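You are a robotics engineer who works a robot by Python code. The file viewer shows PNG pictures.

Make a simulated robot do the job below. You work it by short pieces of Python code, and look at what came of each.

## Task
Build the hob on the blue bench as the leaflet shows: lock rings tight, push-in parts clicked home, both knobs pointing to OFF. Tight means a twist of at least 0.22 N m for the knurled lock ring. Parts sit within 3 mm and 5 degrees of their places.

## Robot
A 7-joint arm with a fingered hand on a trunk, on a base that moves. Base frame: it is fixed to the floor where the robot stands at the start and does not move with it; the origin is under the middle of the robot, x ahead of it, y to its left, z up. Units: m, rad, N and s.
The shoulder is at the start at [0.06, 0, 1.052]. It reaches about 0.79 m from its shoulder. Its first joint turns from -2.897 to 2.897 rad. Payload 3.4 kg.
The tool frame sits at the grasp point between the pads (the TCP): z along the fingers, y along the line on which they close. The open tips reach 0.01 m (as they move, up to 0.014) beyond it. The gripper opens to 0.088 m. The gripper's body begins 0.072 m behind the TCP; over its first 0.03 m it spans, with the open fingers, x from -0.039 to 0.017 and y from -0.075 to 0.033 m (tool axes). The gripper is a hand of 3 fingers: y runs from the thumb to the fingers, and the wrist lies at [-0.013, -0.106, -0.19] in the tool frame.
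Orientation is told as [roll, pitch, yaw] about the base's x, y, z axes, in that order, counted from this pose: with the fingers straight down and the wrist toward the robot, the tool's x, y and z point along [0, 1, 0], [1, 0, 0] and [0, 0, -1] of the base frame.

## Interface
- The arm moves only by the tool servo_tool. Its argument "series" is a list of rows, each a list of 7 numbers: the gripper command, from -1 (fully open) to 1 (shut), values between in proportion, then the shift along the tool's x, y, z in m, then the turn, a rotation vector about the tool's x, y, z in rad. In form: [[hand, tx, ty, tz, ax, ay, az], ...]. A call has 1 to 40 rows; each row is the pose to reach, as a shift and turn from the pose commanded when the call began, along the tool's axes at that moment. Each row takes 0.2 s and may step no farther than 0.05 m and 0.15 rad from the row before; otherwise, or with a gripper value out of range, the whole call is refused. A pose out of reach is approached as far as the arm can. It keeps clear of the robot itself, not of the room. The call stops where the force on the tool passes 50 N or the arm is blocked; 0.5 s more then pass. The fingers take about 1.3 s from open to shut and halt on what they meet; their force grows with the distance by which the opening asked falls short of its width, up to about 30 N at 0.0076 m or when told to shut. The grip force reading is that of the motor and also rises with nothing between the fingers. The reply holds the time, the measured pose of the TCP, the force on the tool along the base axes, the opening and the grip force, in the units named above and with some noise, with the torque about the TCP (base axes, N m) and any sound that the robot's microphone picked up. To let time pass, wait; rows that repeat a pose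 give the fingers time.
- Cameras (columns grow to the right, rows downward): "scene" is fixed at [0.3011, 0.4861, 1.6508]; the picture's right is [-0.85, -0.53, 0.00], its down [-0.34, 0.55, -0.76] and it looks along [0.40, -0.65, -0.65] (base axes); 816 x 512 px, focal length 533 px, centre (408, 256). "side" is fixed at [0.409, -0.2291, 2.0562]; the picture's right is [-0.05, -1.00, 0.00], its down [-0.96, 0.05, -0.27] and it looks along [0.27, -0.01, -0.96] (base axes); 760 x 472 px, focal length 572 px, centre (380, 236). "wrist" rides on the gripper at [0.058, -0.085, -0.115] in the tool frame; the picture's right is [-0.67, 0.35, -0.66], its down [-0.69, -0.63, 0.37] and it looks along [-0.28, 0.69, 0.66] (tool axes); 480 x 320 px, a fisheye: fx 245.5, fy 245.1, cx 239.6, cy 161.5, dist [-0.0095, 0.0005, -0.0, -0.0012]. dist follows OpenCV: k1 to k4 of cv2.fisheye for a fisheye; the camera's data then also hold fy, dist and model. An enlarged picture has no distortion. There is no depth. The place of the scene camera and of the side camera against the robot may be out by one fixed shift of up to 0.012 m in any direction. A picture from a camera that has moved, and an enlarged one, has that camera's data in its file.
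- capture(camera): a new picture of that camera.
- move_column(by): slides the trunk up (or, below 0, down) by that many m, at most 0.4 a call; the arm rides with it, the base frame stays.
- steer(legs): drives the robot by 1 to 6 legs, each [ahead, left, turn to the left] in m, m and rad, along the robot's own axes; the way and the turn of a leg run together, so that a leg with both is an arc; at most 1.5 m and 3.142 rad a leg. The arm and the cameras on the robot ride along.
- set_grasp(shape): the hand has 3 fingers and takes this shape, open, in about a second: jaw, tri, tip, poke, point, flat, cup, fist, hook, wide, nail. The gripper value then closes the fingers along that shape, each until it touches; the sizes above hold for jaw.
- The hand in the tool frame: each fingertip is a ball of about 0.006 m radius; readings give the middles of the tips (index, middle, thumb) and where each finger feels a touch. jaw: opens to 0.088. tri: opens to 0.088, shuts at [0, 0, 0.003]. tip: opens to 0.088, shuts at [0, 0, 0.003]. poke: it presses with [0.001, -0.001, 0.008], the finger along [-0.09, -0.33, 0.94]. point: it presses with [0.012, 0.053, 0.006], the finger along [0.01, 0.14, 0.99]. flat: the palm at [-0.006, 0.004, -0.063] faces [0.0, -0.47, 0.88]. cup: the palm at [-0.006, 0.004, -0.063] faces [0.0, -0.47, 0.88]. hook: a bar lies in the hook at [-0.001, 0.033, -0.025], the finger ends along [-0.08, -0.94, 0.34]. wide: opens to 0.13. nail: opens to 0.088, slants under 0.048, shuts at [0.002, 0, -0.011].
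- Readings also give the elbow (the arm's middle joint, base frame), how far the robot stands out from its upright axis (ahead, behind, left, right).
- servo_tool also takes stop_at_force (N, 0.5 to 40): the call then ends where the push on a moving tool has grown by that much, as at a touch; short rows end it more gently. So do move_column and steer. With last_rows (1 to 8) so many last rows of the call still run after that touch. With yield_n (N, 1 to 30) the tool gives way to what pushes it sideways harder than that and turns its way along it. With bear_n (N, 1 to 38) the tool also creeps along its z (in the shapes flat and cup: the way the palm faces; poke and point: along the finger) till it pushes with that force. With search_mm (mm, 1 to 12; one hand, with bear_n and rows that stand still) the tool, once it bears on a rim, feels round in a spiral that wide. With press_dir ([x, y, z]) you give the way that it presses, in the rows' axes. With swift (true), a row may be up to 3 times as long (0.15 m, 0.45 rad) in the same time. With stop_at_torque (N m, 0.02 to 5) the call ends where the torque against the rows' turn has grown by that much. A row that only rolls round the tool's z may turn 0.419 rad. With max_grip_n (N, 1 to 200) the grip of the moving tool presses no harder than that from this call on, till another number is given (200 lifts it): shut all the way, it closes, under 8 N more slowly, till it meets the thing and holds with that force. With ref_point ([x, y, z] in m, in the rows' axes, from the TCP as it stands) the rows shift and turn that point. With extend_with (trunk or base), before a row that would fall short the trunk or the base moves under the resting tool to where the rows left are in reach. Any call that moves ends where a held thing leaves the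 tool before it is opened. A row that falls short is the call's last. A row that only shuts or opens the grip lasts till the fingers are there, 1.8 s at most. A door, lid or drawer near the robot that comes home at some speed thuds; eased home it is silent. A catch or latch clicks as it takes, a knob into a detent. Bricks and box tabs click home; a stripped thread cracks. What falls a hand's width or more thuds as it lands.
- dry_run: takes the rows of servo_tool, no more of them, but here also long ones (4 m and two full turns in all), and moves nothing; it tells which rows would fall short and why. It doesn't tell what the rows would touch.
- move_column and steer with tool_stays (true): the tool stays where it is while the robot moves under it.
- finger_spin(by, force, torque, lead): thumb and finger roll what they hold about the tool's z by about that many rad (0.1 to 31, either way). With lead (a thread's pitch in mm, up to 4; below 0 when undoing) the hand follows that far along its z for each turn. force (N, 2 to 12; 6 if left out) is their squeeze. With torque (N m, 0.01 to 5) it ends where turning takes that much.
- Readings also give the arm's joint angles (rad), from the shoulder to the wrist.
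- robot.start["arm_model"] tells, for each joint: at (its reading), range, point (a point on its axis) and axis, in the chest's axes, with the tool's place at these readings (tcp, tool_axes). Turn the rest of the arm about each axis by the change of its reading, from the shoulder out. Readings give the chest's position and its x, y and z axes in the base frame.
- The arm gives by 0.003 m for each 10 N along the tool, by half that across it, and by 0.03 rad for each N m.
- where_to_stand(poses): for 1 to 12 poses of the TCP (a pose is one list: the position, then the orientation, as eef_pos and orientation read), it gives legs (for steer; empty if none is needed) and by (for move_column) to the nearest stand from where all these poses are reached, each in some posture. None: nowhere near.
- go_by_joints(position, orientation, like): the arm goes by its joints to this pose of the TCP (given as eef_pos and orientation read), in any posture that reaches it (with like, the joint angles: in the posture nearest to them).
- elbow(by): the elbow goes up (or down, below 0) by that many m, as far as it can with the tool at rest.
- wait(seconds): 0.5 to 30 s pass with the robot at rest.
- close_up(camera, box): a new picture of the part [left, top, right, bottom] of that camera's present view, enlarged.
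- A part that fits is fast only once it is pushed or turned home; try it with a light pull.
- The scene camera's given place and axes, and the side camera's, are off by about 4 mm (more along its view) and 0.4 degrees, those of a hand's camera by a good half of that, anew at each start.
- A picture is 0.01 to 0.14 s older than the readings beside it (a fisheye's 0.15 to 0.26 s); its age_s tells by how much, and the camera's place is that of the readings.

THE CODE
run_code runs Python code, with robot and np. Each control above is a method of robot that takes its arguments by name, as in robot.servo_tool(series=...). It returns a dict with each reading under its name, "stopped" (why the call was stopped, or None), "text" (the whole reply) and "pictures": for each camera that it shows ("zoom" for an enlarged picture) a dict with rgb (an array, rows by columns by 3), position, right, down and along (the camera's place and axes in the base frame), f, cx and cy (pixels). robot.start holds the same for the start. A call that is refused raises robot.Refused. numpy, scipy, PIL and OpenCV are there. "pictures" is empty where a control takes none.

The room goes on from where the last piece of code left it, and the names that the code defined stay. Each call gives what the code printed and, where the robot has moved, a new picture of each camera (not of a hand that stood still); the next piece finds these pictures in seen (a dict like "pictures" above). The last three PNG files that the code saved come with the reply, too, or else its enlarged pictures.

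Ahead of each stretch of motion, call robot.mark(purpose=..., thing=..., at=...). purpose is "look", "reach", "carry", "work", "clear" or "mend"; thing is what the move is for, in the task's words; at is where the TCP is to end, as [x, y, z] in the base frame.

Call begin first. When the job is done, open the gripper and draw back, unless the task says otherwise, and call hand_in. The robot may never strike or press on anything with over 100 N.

Request:
begin()

```text
The code runs in /workdir/runs/start0.
clock: 0.0
eef_pos: [0.372, -0.1549, 1.1979]
orientation: [-0.002, -0.001, -0.002]
force: [0.6, -0.3, -0.1]
wrist_torque: [-0.01, 0.0, -0.02]
opening: 0.0872
finger_force: 0.1
shape: jaw
fingertips: [[0.0054, 0.0494, 0.0028], [-0.0093, 0.0496, 0.0021], [0.0004, -0.0505, 0.0013]]
joint angles: [0.461, -0.276, -0.171, 1.707, 0.346, 1.189, -0.681]
elbow: [0.0234, 0.0109, 1.3117]
trunk travel left (down, up): [-0.525, 0.065]
robot x, y, heading: [-0.0001, -0.0014, -0.003]
stands out: [0.435, 0.245, 0.237, 0.237]
chest position: [-0.0012, 0.0006, 1.0521]
chest axes: [[1.0, 0.0, 0.0007], [0.0, 1.0, -0.0004], [-0.0007, 0.0004, 1.0]]
at 0 s; pictures: scene, wrist, side
```

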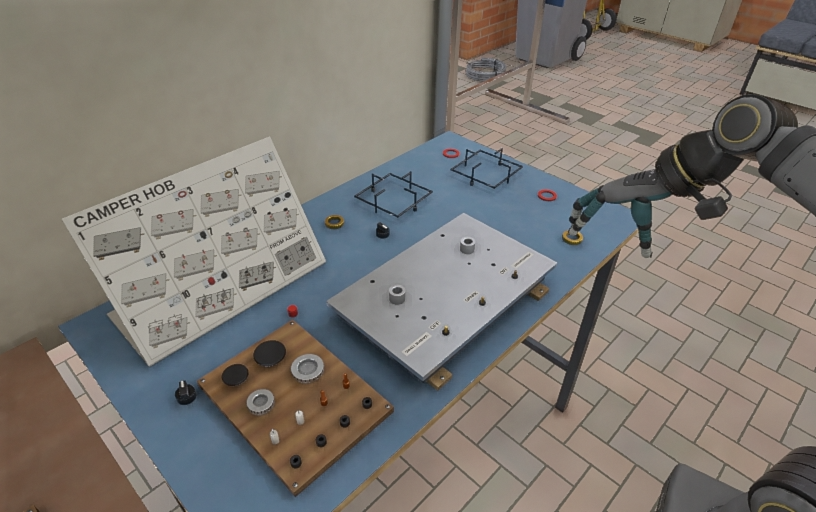

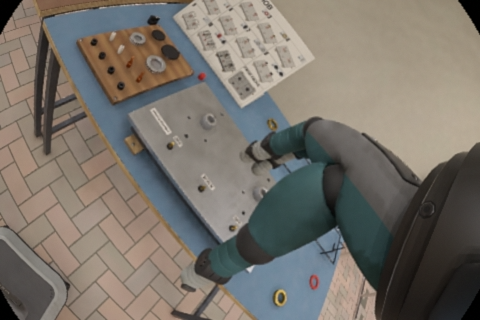

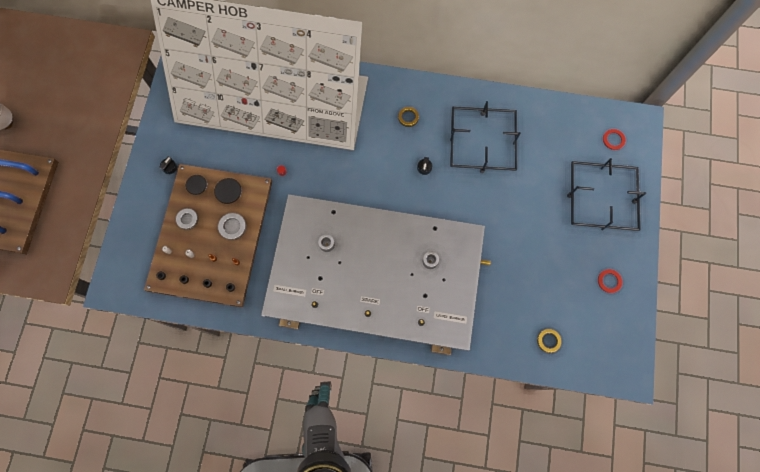

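```python
from PIL import Image
import os
print(robot.start.keys())
print(robot.start['arm_model'])
def zoom(cam, box, name=None):
    r = robot.close_up(camera=cam, box=box)
    p = r['pictures']['zoom']
    if name: Image.fromarray(p['rgb']).save(name)
    return p
p=zoom('scene',[55,130,335,370],'a.png'); print(p['rgb'].shape, {k:v for k,v in p.items() if k!='rgb'})
p=zoom('side',[145,0,375,155],'b.png'); print(p['rgb'].shape)
```

```text
dict_keys(['stopped', 'text', 'clock', 'eef_pos', 'orientation', 'force', 'wrist_torque', 'opening', 'finger_force', 'shape', 'fingertips', 'joint angles', 'elbow', 'trunk travel left (down, up)', 'robot x, y, heading', 'stands out', 'chest position', 'chest axes', 'pictures', 'arm_model'])
{'at': [0.46024, -0.27629, -0.17122, 1.70693, 0.34523, 1.18892, -0.68068], 'range': [[-2.86234, 2.86234], [-1.46608, 2.05949], [-2.56563, 2.56563], [0.03491, 2.56563], [-2.86234, 2.86234], [-2.00713, 2.00713], [-3.00197, 3.00197]], 'point': [[0.0606, -0.0003, -0.1532], [0.0607, -0.0004, 0.0003], [0.0417, 0.0091, 0.0755], [0.0238, 0.0114, 0.2601], [0.0986, -0.0453, 0.3074], [0.2675, -0.1688, 0.3359], [0.3096, -0.1688, 0.28]], 'axis': [[-0.0007, 0.0004, -1.0], [0.4442, 0.8959, 0.0], [-0.2437, 0.1208, 0.9623], [0.5846, 0.81, 0.0464], [0.7997, -0.585, 0.1351], [0.5039, 0.7763, 0.3786], [0.6008, -0.0001, -0.7994]], 'slides': [False, False, False, False, False, False, False], 'tcp': [0.3732, -0.1561, 0.146], 'tool_axes': [[0.0011, 1.0, 0.0007], [1.0, -0.0011, -0.0012], [-0.0012, 0.0007, -1.0]]}
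(512, 816, 3) {'position': array([0.3011, 0.4861, 1.6508]), 'right': array([-0.8478, -0.5303,  0.    ]), 'down': array([-0.3433,  0.5489, -0.7621]), 'along': array([ 0.4042, -0.6461, -0.6474]), 'f': 1137.9, 'cx': 862.4, 'cy': 268.8, 'age_s': 0.093}
(472, 760, 3)
at 0 s; pictures: a.png, b.png
```

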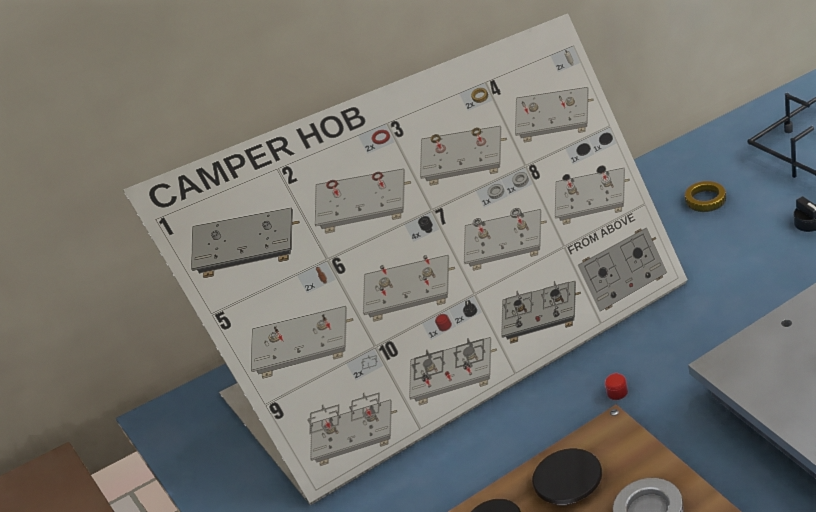

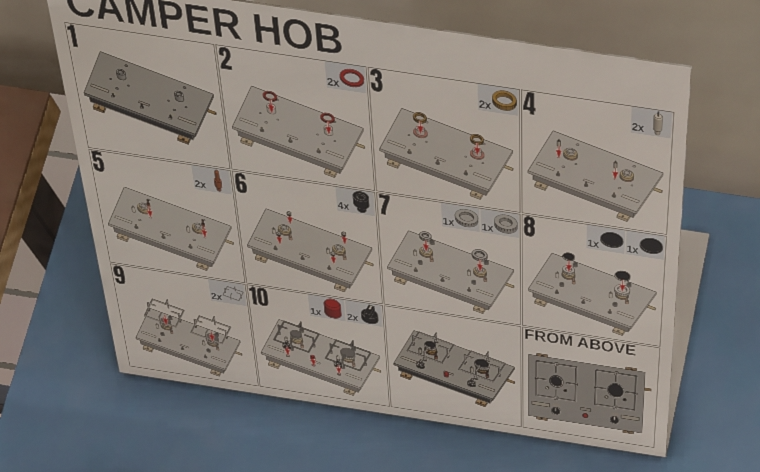

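```python
def tile(ims, cols, name):
    h=max(i.shape[0] for i in ims); w=max(i.shape[1] for i in ims)
    rows=(len(ims)+cols-1)//cols
    T=np.zeros((rows*h,cols*w,3),np.uint8)
    for k,i in enumerate(ims):
        T[(k//cols)*h:(k//cols)*h+i.shape[0],(k%cols)*w:(k%cols)*w+i.shape[1]]=i
    Image.fromarray(T).save(name)
# side camera panel centres
cs=[(185,30),(233,40),(282,47),(331,54),(192,70),(236,76),(283,84),(329,91),(196,107),(241,112),(285,118),(328,126)]
ims=[zoom('side',[x-40,y-25,x+40,y+25])['rgb'] if y>25 else None for x,y in cs]
tile(ims[0:4],2,'a.png');tile(ims[4:8],2,'b.png');tile(ims[8:12],2,'c.png')
```

```text
at 0 s; pictures: a.png, b.png, c.png
```

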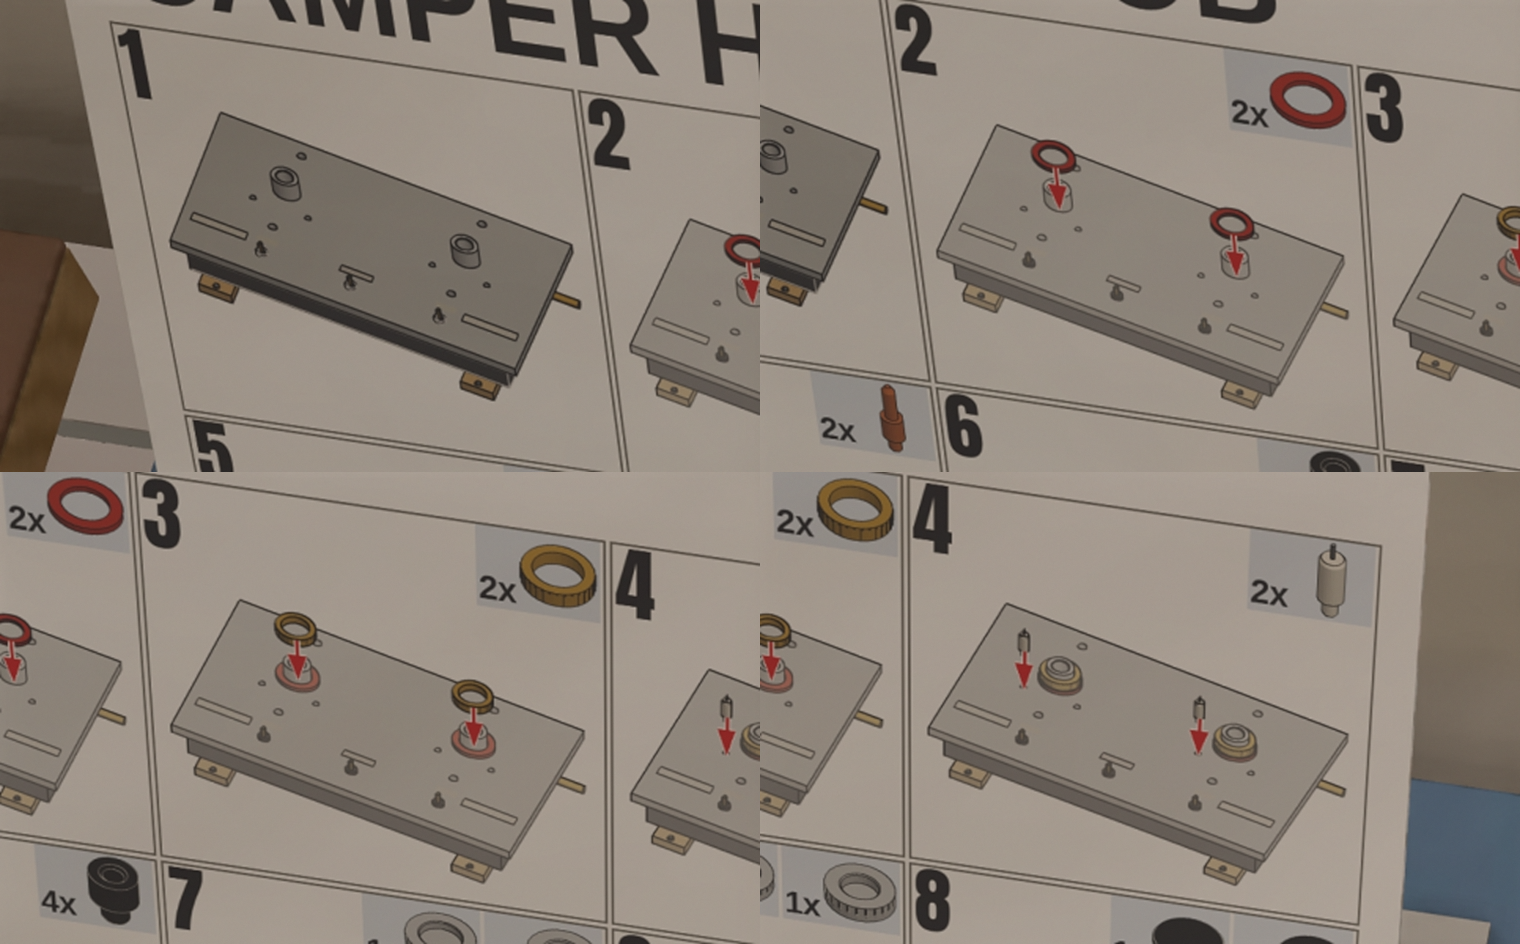

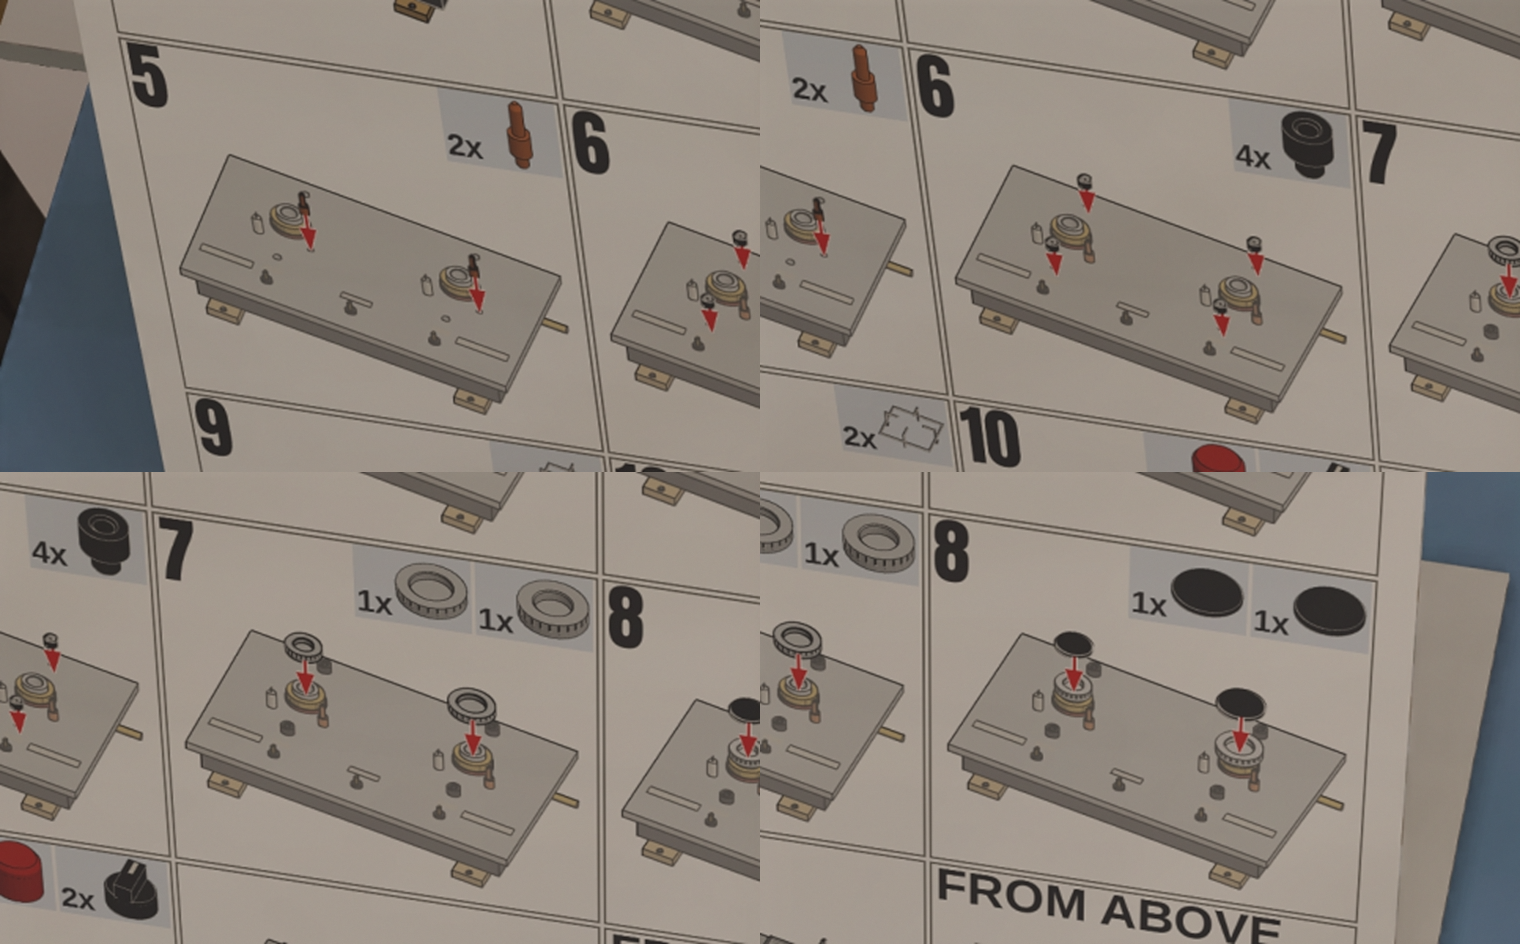

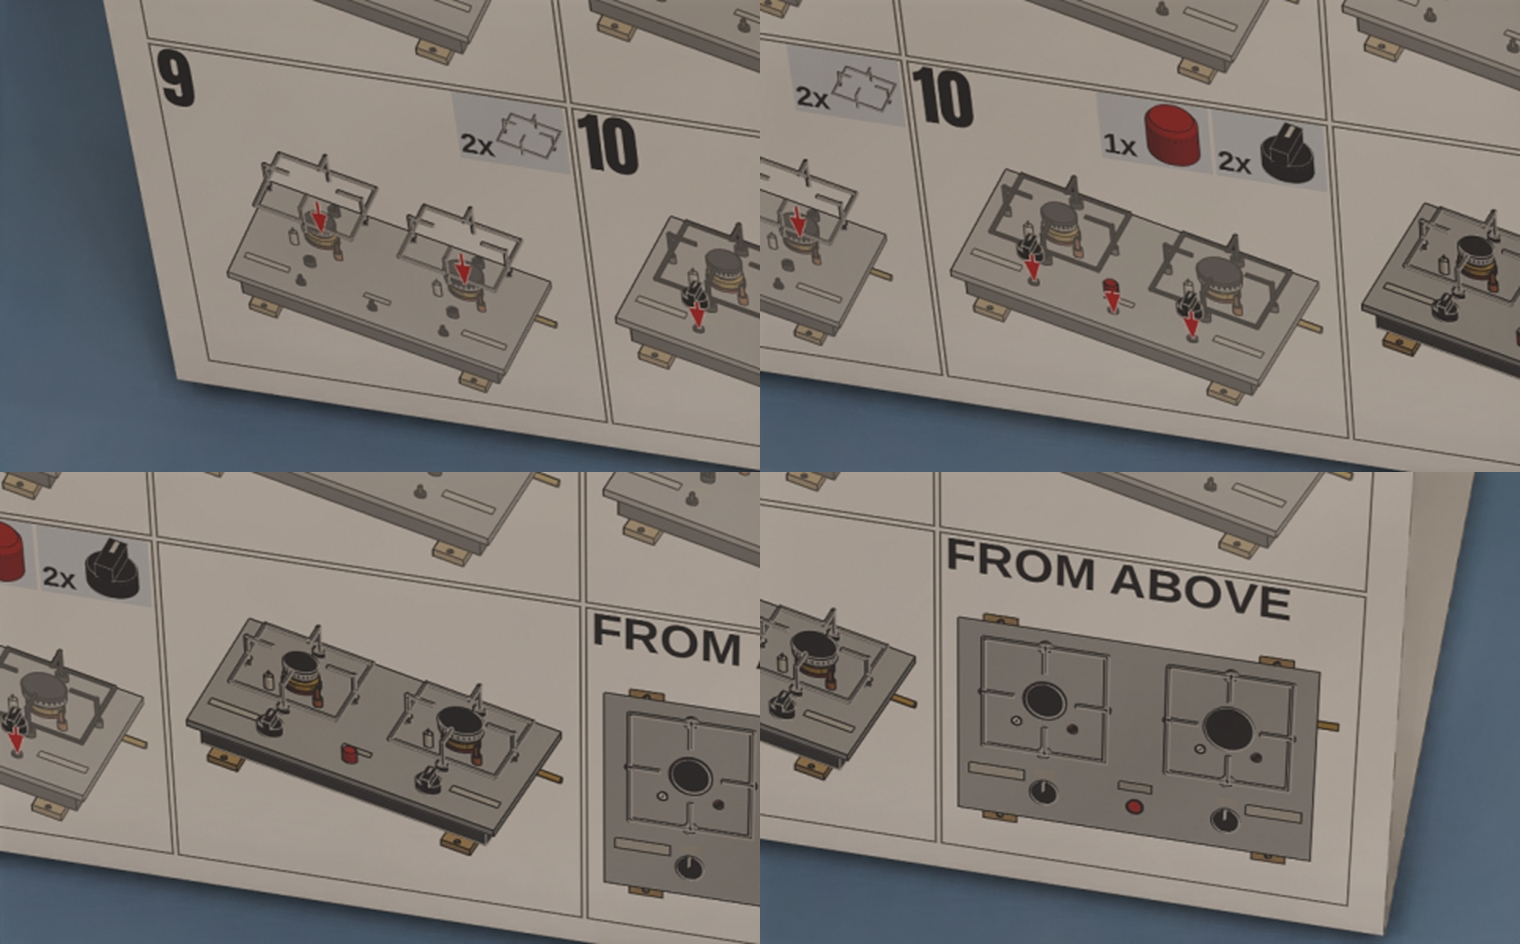

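```python
zoom('side',[255,185,505,360],'a.png')
zoom('scene',[320,205,570,400],'b.png')
zoom('scene',[165,300,405,500],'c.png')
```

```text
at 0 s; pictures: a.png, b.png, c.png
```

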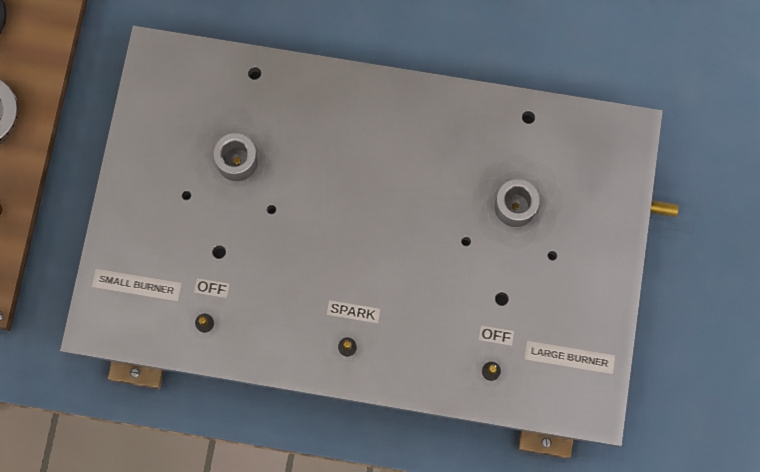

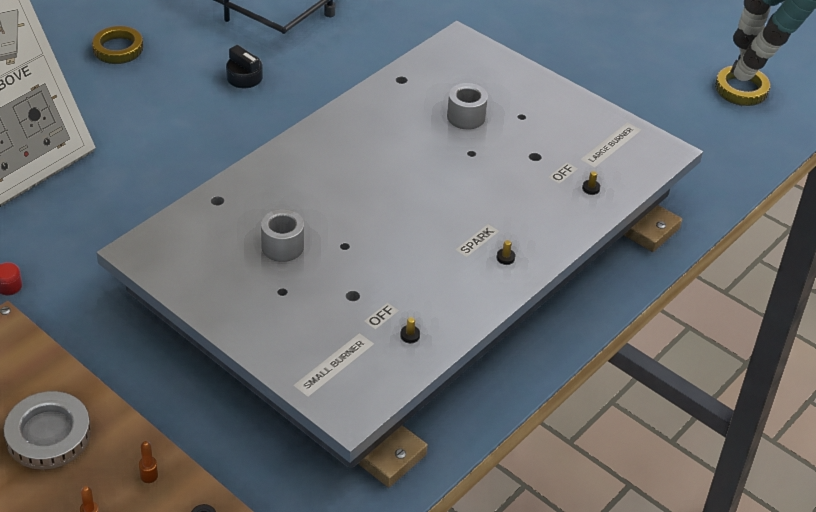

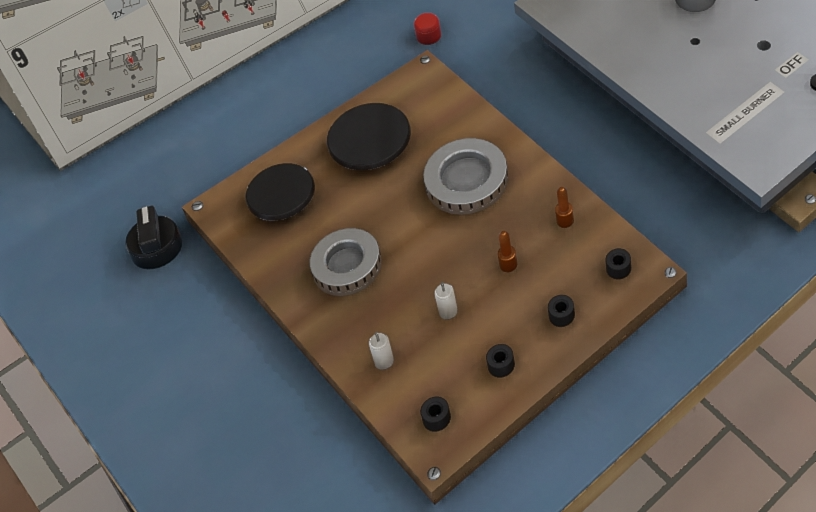

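```python
S={}
def Z(cam,cx,cy,w,key=None):
    W,H={'scene':(816,512),'side':(760,472),'wrist':(480,320)}[cam]
    h=w*H/W
    box=[int(round(cx-w/2)),int(round(cy-h/2)),int(round(cx+w/2)),int(round(cy+h/2))]
    p=robot.close_up(camera=cam,box=box)['pictures']['zoom']
    if key: S[key]=p
    return p
tile([Z('scene',392,198,110,'sc_g1')['rgb'],Z('scene',487,170,110,'sc_g2')['rgb'],Z('side',484,138,126,'sd_g1')['rgb'],Z('side',607,195,126,'sd_g2')['rgb']],2,'a.png')
tile([Z('scene',358,228,90,'sc_k1')['rgb'],Z('scene',560,215,110,'sc_r1')['rgb'],Z('side',416,140,126,'sd_k1')['rgb'],Z('side',580,312,140,'sd_r1')['rgb']],2,'b.png')
tile([Z('scene',290,435,136,'sc_t1')['rgb'],Z('scene',270,378,136,'sc_t2')['rgb'],Z('side',200,265,126,'sd_t1')['rgb'],Z('side',215,200,140,'sd_t2')['rgb']],2,'c.png')
```

```text
at 0 s; pictures: a.png, b.png, c.png
```

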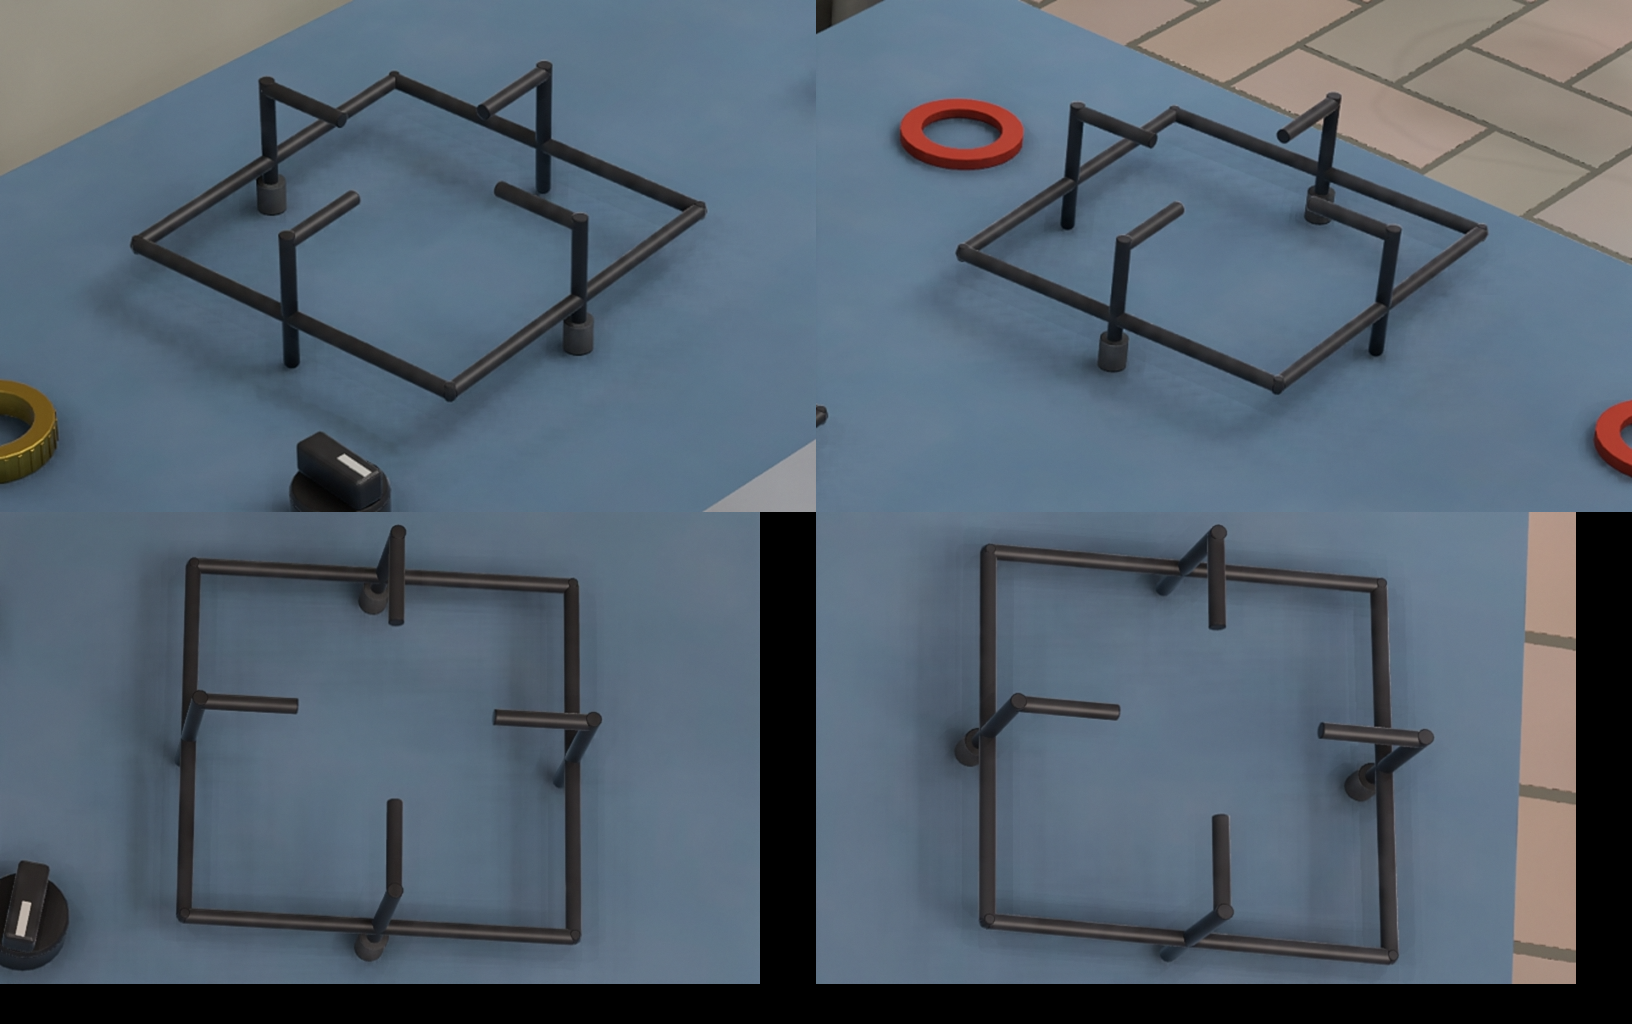

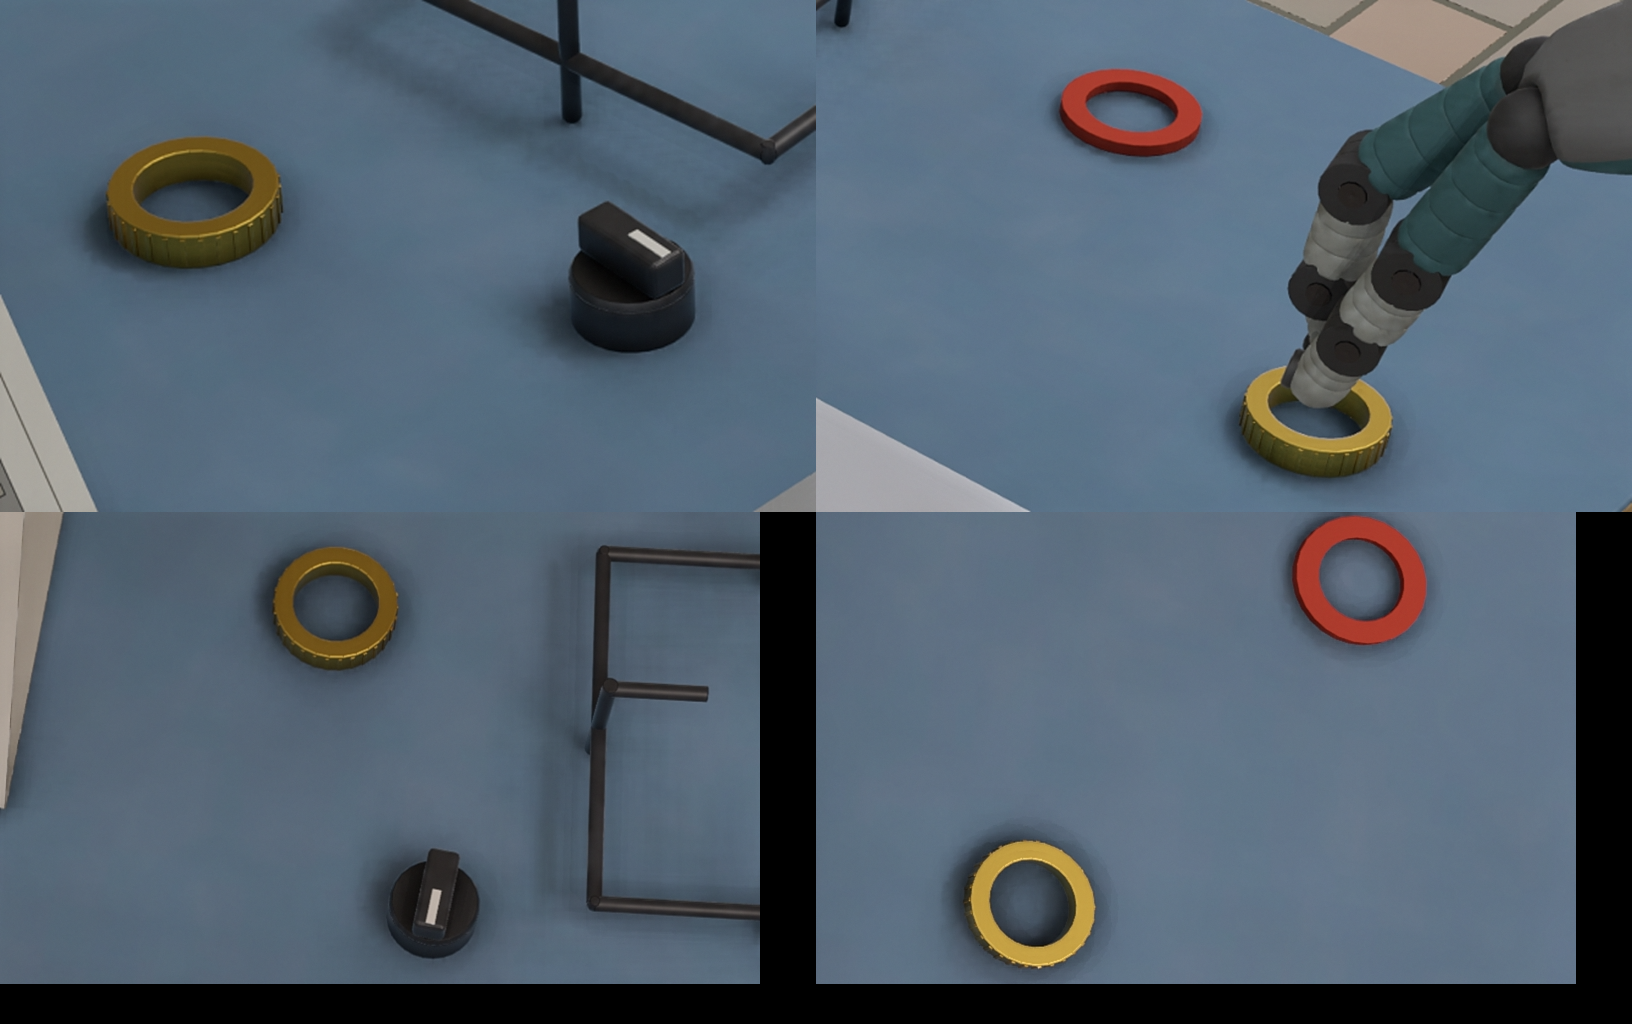

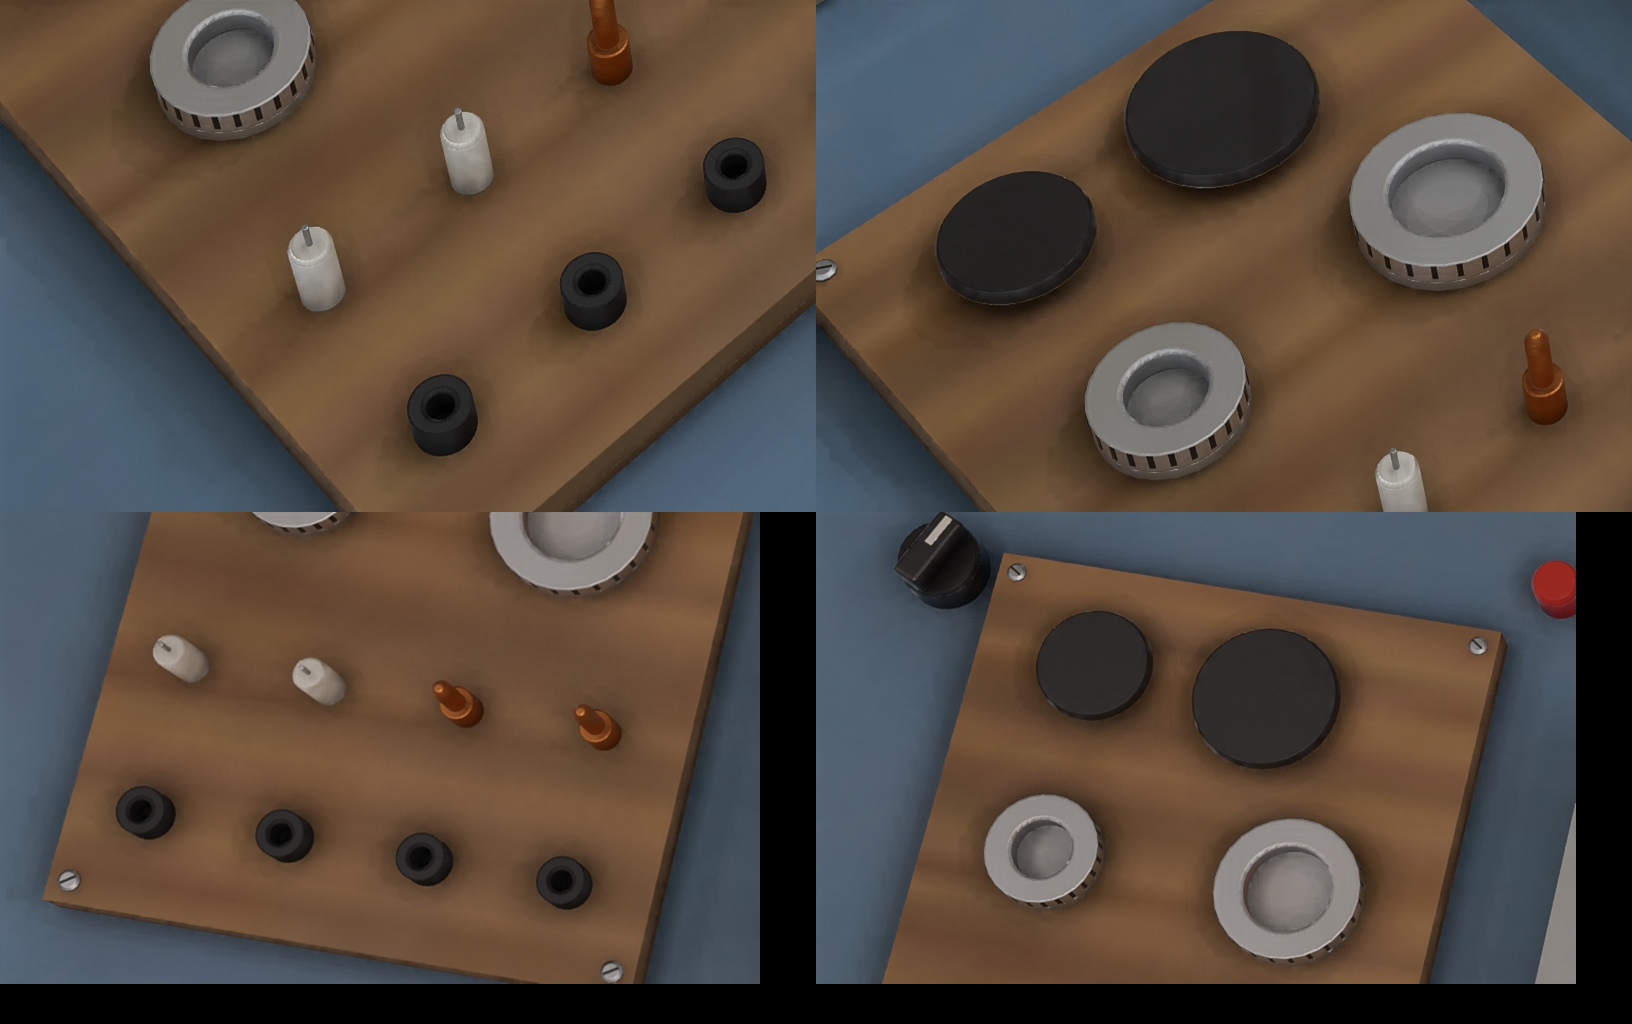

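```python
import cv2
from scipy.spatial.transform import Rotation as Rot
from scipy.optimize import least_squares
P0=robot.start['pictures']
for k in P0: print(k,{a:b for a,b in P0[k].items() if a!='rgb'})
def ray(p,u,v):
    d=np.array(p['along'])+np.array(p['right'])*(u-p['cx'])/p['f']+np.array(p['down'])*(v-p['cy'])/p['f']
    return np.array(p['position']),d/np.linalg.norm(d)
def tri(rays):
    A=np.zeros((3,3));b=np.zeros(3)
    for o,d in rays:
        M=np.eye(3)-np.outer(d,d);A+=M;b+=M@o
    X=np.linalg.solve(A,b)
    return X,[np.linalg.norm(np.cross(X-o,d)) for o,d in rays]
def onz(r,z):
    o,d=r;return o+d*(z-o[2])/d[2]
np.set_printoptions(precision=4,suppress=True,linewidth=160)
pts={'hobFL':((424,378),(262,315)),'hobFR':((557,263),(470,350)),'hobBR':((464,213),(485,226)),'hobBL':((327,302),(289,195)),
'neckL':((397,290),(326,241)),'neckR':((467,241),(431,258)),'w1':((547,195),(610,280)),'w2':((451,153),(614,139)),'r1':((573,236),(550,340)),'r2':((334,220),(408,116)),
'btn':((293,309),(281,169)),'k1':((184,384),(167,161)),'k2':((383,226),(424,162)),'trayFL':((294,490),(143,289)),'trayBR':((292,321),(271,178)),'tabFR':((640,226),(652,403))}
for k,(a,b) in pts.items():
    print(k,*tri([ray(P0['scene'],*a),ray(P0['side'],*b)]))
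```

```text
scene {'position': array([0.3011, 0.4861, 1.6508]), 'right': array([-0.8478, -0.5303,  0.    ]), 'down': array([-0.3433,  0.5489, -0.7621]), 'along': array([ 0.4042, -0.6461, -0.6474]), 'f': 533.4, 'cx': 408.0, 'cy': 256.0, 'age_s': 0.093}
wrist {'position': array([ 0.2858, -0.0963,  1.312 ]), 'right': array([ 0.3476, -0.6702,  0.6557]), 'down': array([-0.6296, -0.6852, -0.3665]), 'along': array([ 0.6948, -0.2854, -0.6601]), 'f': 245.5, 'cx': 239.6, 'cy': 161.5, 'fy': 245.1, 'dist': array([-0.0095,  0.0005, -0.    , -0.0012]), 'model': 'fisheye', 'age_s': 0.182}
side {'position': array([ 0.409 , -0.2291,  2.0562]), 'right': array([-0.0513, -0.9987,  0.    ]), 'down': array([-0.9612,  0.0493, -0.2715]), 'along': array([ 0.2712, -0.0139, -0.9624]), 'f': 571.8, 'cx': 380.0, 'cy': 236.0, 'age_s': 0.113}
hobFL [ 0.5773 -0.0008  0.9044] [np.float64(0.0033904738223528336), np.float64(0.003390473822352899)]
hobFR [ 0.4888 -0.4128  0.8998] [np.float64(0.0015964855185830842), np.float64(0.0015964855185831015)]
hobBR [ 0.7426 -0.4687  0.9009] [np.float64(0.002506450281117711), np.float64(0.0025064502811178433)]
hobBL [ 0.8321 -0.0571  0.903 ] [np.float64(0.002833211728788546), np.float64(0.002833211728788768)]
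neckL [ 0.7186 -0.1356  0.9297] [np.float64(0.002977474214553547), np.float64(0.0029774742145535454)]
neckR [ 0.6735 -0.3469  0.9267] [np.float64(0.0020889461116585777), np.float64(0.0020889461116587295)]
w1 [ 0.6251 -0.7385  0.8408] [np.float64(0.0022187802225604224), np.float64(0.0022187802225603565)]
w2 [ 0.9547 -0.801   0.841 ] [np.float64(0.0022625505232604466), np.float64(0.0022625505232606565)]
r1 [ 0.5037 -0.5894  0.8494] [np.float64(0.002101745878695711), np.float64(0.002101745878695804)]
r2 [ 1.0302 -0.3267  0.8563] [np.float64(0.0020934147667805735), np.float64(0.0020934147667801646)]
btn [ 0.9088 -0.0341  0.862 ] [np.float64(0.004040222848800597), np.float64(0.004040222848800529)]
k1 [0.9347 0.2157 0.8792] [np.float64(0.003100999731887781), np.float64(0.003100999731887836)]
k2 [ 0.904  -0.3546  0.8717] [np.float64(0.005136519071144367), np.float64(0.005136519071144147)]
trayFL [0.6498 0.255  0.8712] [np.float64(0.0033258224737607567), np.float64(0.003325822473760808)]
trayBR [ 0.8909 -0.0107  0.8575] [np.float64(0.003390157420681915), np.float64(0.003390157420681895)]
tabFR [ 0.3734 -0.804   0.7924] [np.float64(0.005581869830971468), np.float64(0.005581869830971398)]
at 0 s; pictures: none, as the robot has not moved
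```

```python
from scipy import ndimage as ndi
def proj(p,X):
    X=np.atleast_2d(X)-np.array(p['position'])
    a=X@np.array(p['along']);r=X@np.array(p['right']);d=X@np.array(p['down'])
    if p.get('model')=='fisheye':
        rho=np.hypot(r,d);th=np.arctan2(rho,a);k=p['dist']
        td=th*(1+k[0]*th**2+k[1]*th**4+k[2]*th**6+k[3]*th**8)
        s=td/np.maximum(rho,1e-12)
        return np.c_[p['cx']+p['f']*r*s,p['cy']+p['fy']*d*s]
    return np.c_[p['cx']+p['f']*r/a,p['cy']+p['f']*d/a]
def ray(p,u,v):
    if p.get('model')=='fisheye':
        x=(u-p['cx'])/p['f'];y=(v-p['cy'])/p['fy'];td=np.hypot(x,y);th=td;k=p['dist']
        for _ in range(8): th=td/(1+k[0]*th**2+k[1]*th**4+k[2]*th**6+k[3]*th**8)
        d=np.array(p['along'])*np.cos(th)+np.sin(th)*(np.array(p['right'])*x+np.array(p['down'])*y)/max(td,1e-9)
    else:
        d=np.array(p['along'])+np.array(p['right'])*(u-p['cx'])/p['f']+np.array(p['down'])*(v-p['cy'])/p['f']
    return np.array(p['position']),d/np.linalg.norm(d)
def blob(p,u,v,R,dark=True):
    g=p['rgb'].astype(float).mean(2)
    u0,v0=int(round(u)),int(round(v))
    y0,y1,x0,x1=max(v0-R,0),min(v0+R+1,g.shape[0]),max(u0-R,0),min(u0+R+1,g.shape[1])
    w=g[y0:y1,x0:x1]
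    if not dark: w=255-w
    bg=np.median(np.r_[w[0],w[-1],w[:,0],w[:,-1]]); lo=np.percentile(w,1.5)
    m=w<(bg*0.6+lo*0.4)
    L,n=ndi.label(m)
    sz=ndi.sum(m,L,range(1,n+1)); m=ndi.binary_fill_holes(L==1+np.argmax(sz))
    cy,cx=ndi.center_of_mass(m)
    return cx+x0,cy+y0,m.sum()
H0={'gBL':((372,281),(333,212)),'gBR':((442,235),(435,228)),'eL':((398,316),(308,257)),'pL':((421,298),(340,262)),'gFL':((424,317),(320,278)),'eR':((469,264),(412,274)),'pR':((487,250),(444,279)),'gFR':((492,264),(425,295))}
OBS=[]  # (name, cam, pic, u, v)
ims=[]
for k,(a,b) in H0.items():
    rs=[]
    for cam,c,w in (('scene',a,136),('side',b,126)):
        p=Z(cam,c[0],c[1],w)
        o,d=ray(P0[cam],*c); u,v=proj(p,o+d)[0]
        cx,cy,ar=blob(p,u,v,34)
        OBS.append((k,cam,{a_:b_ for a_,b_ in p.items() if a_!='rgb'},cx,cy))
        rs.append(ray(p,cx,cy))
        im=p['rgb'].copy(); cv2.drawMarker(im,(int(round(cx)),int(round(cy))),(255,0,0),0,8,1)
        ims.append(im[int(v)-50:int(v)+50,int(u)-50:int(u)+50])
        print(cam,round(ar),p['f'],end=' | ')
    X,e=tri(rs);print(k,X,round(e[0]*1e3,2))
tile(ims,8,'a.png')
```

```text
scene 496 3175.5 | side 674 3449.2 | gBL [ 0.7882 -0.1509  0.9055] 2.49
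scene 355 3175.5 | side 690 3449.2 | gBR [ 0.7422 -0.3626  0.9032] 2.23
scene 317 3175.5 | side 374 3449.2 | eL [ 0.6923 -0.0958  0.9062] 2.46
scene 282 3175.5 | side 379 3449.2 | pL [ 0.6782 -0.1604  0.9057] 2.39
scene 622 3175.5 | side 748 3449.2 | gFL [ 0.647  -0.1196  0.906 ] 2.38
scene 225 3175.5 | side 377 3449.2 | eR [ 0.6462 -0.3073  0.9039] 2.13
scene 200 3175.5 | side 386 3449.2 | pR [ 0.6322 -0.3722  0.903 ] 2.03
scene 438 3175.5 | side 767 3449.2 | gFR [ 0.6009 -0.3312  0.9036] 1.99
at 0 s; pictures: a.png
```

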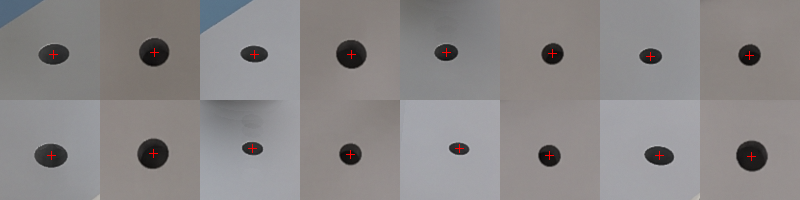

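```python
S['w0a']=Z('wrist',190,150,130);S['w0b']=Z('wrist',135,55,130);S['w0c']=Z('wrist',270,250,140)
for k,n in (('w0a','a'),('w0b','b'),('w0c','c')):
    print({a:b for a,b in S[k].items() if a!='rgb'},S[k]['rgb'].shape)
    Image.fromarray(S[k]['rgb']).resize((960,640)).save(n+'.png')
```

```text
{'position': array([ 0.2858, -0.0963,  1.312 ]), 'right': array([ 0.3476, -0.6702,  0.6557]), 'down': array([-0.6296, -0.6852, -0.3665]), 'along': array([ 0.6948, -0.2854, -0.6601]), 'f': 829.7, 'cx': 426.9, 'cy': 283.4, 'age_s': 0.182} (480, 480, 3)
{'position': array([ 0.2858, -0.0963,  1.312 ]), 'right': array([ 0.3476, -0.6702,  0.6557]), 'down': array([-0.6296, -0.6852, -0.3665]), 'along': array([ 0.6948, -0.2854, -0.6601]), 'f': 573.2, 'cx': 575.4, 'cy': 570.5, 'age_s': 0.182} (480, 480, 3)
{'position': array([ 0.2858, -0.0963,  1.312 ]), 'right': array([ 0.3476, -0.6702,  0.6557]), 'down': array([-0.6296, -0.6852, -0.3665]), 'along': array([ 0.6948, -0.2854, -0.6601]), 'f': 711.7, 'cx': 129.9, 'cy': -57.8, 'age_s': 0.182} (480, 480, 3)
at 0 s; pictures: a.png, b.png, c.png
```

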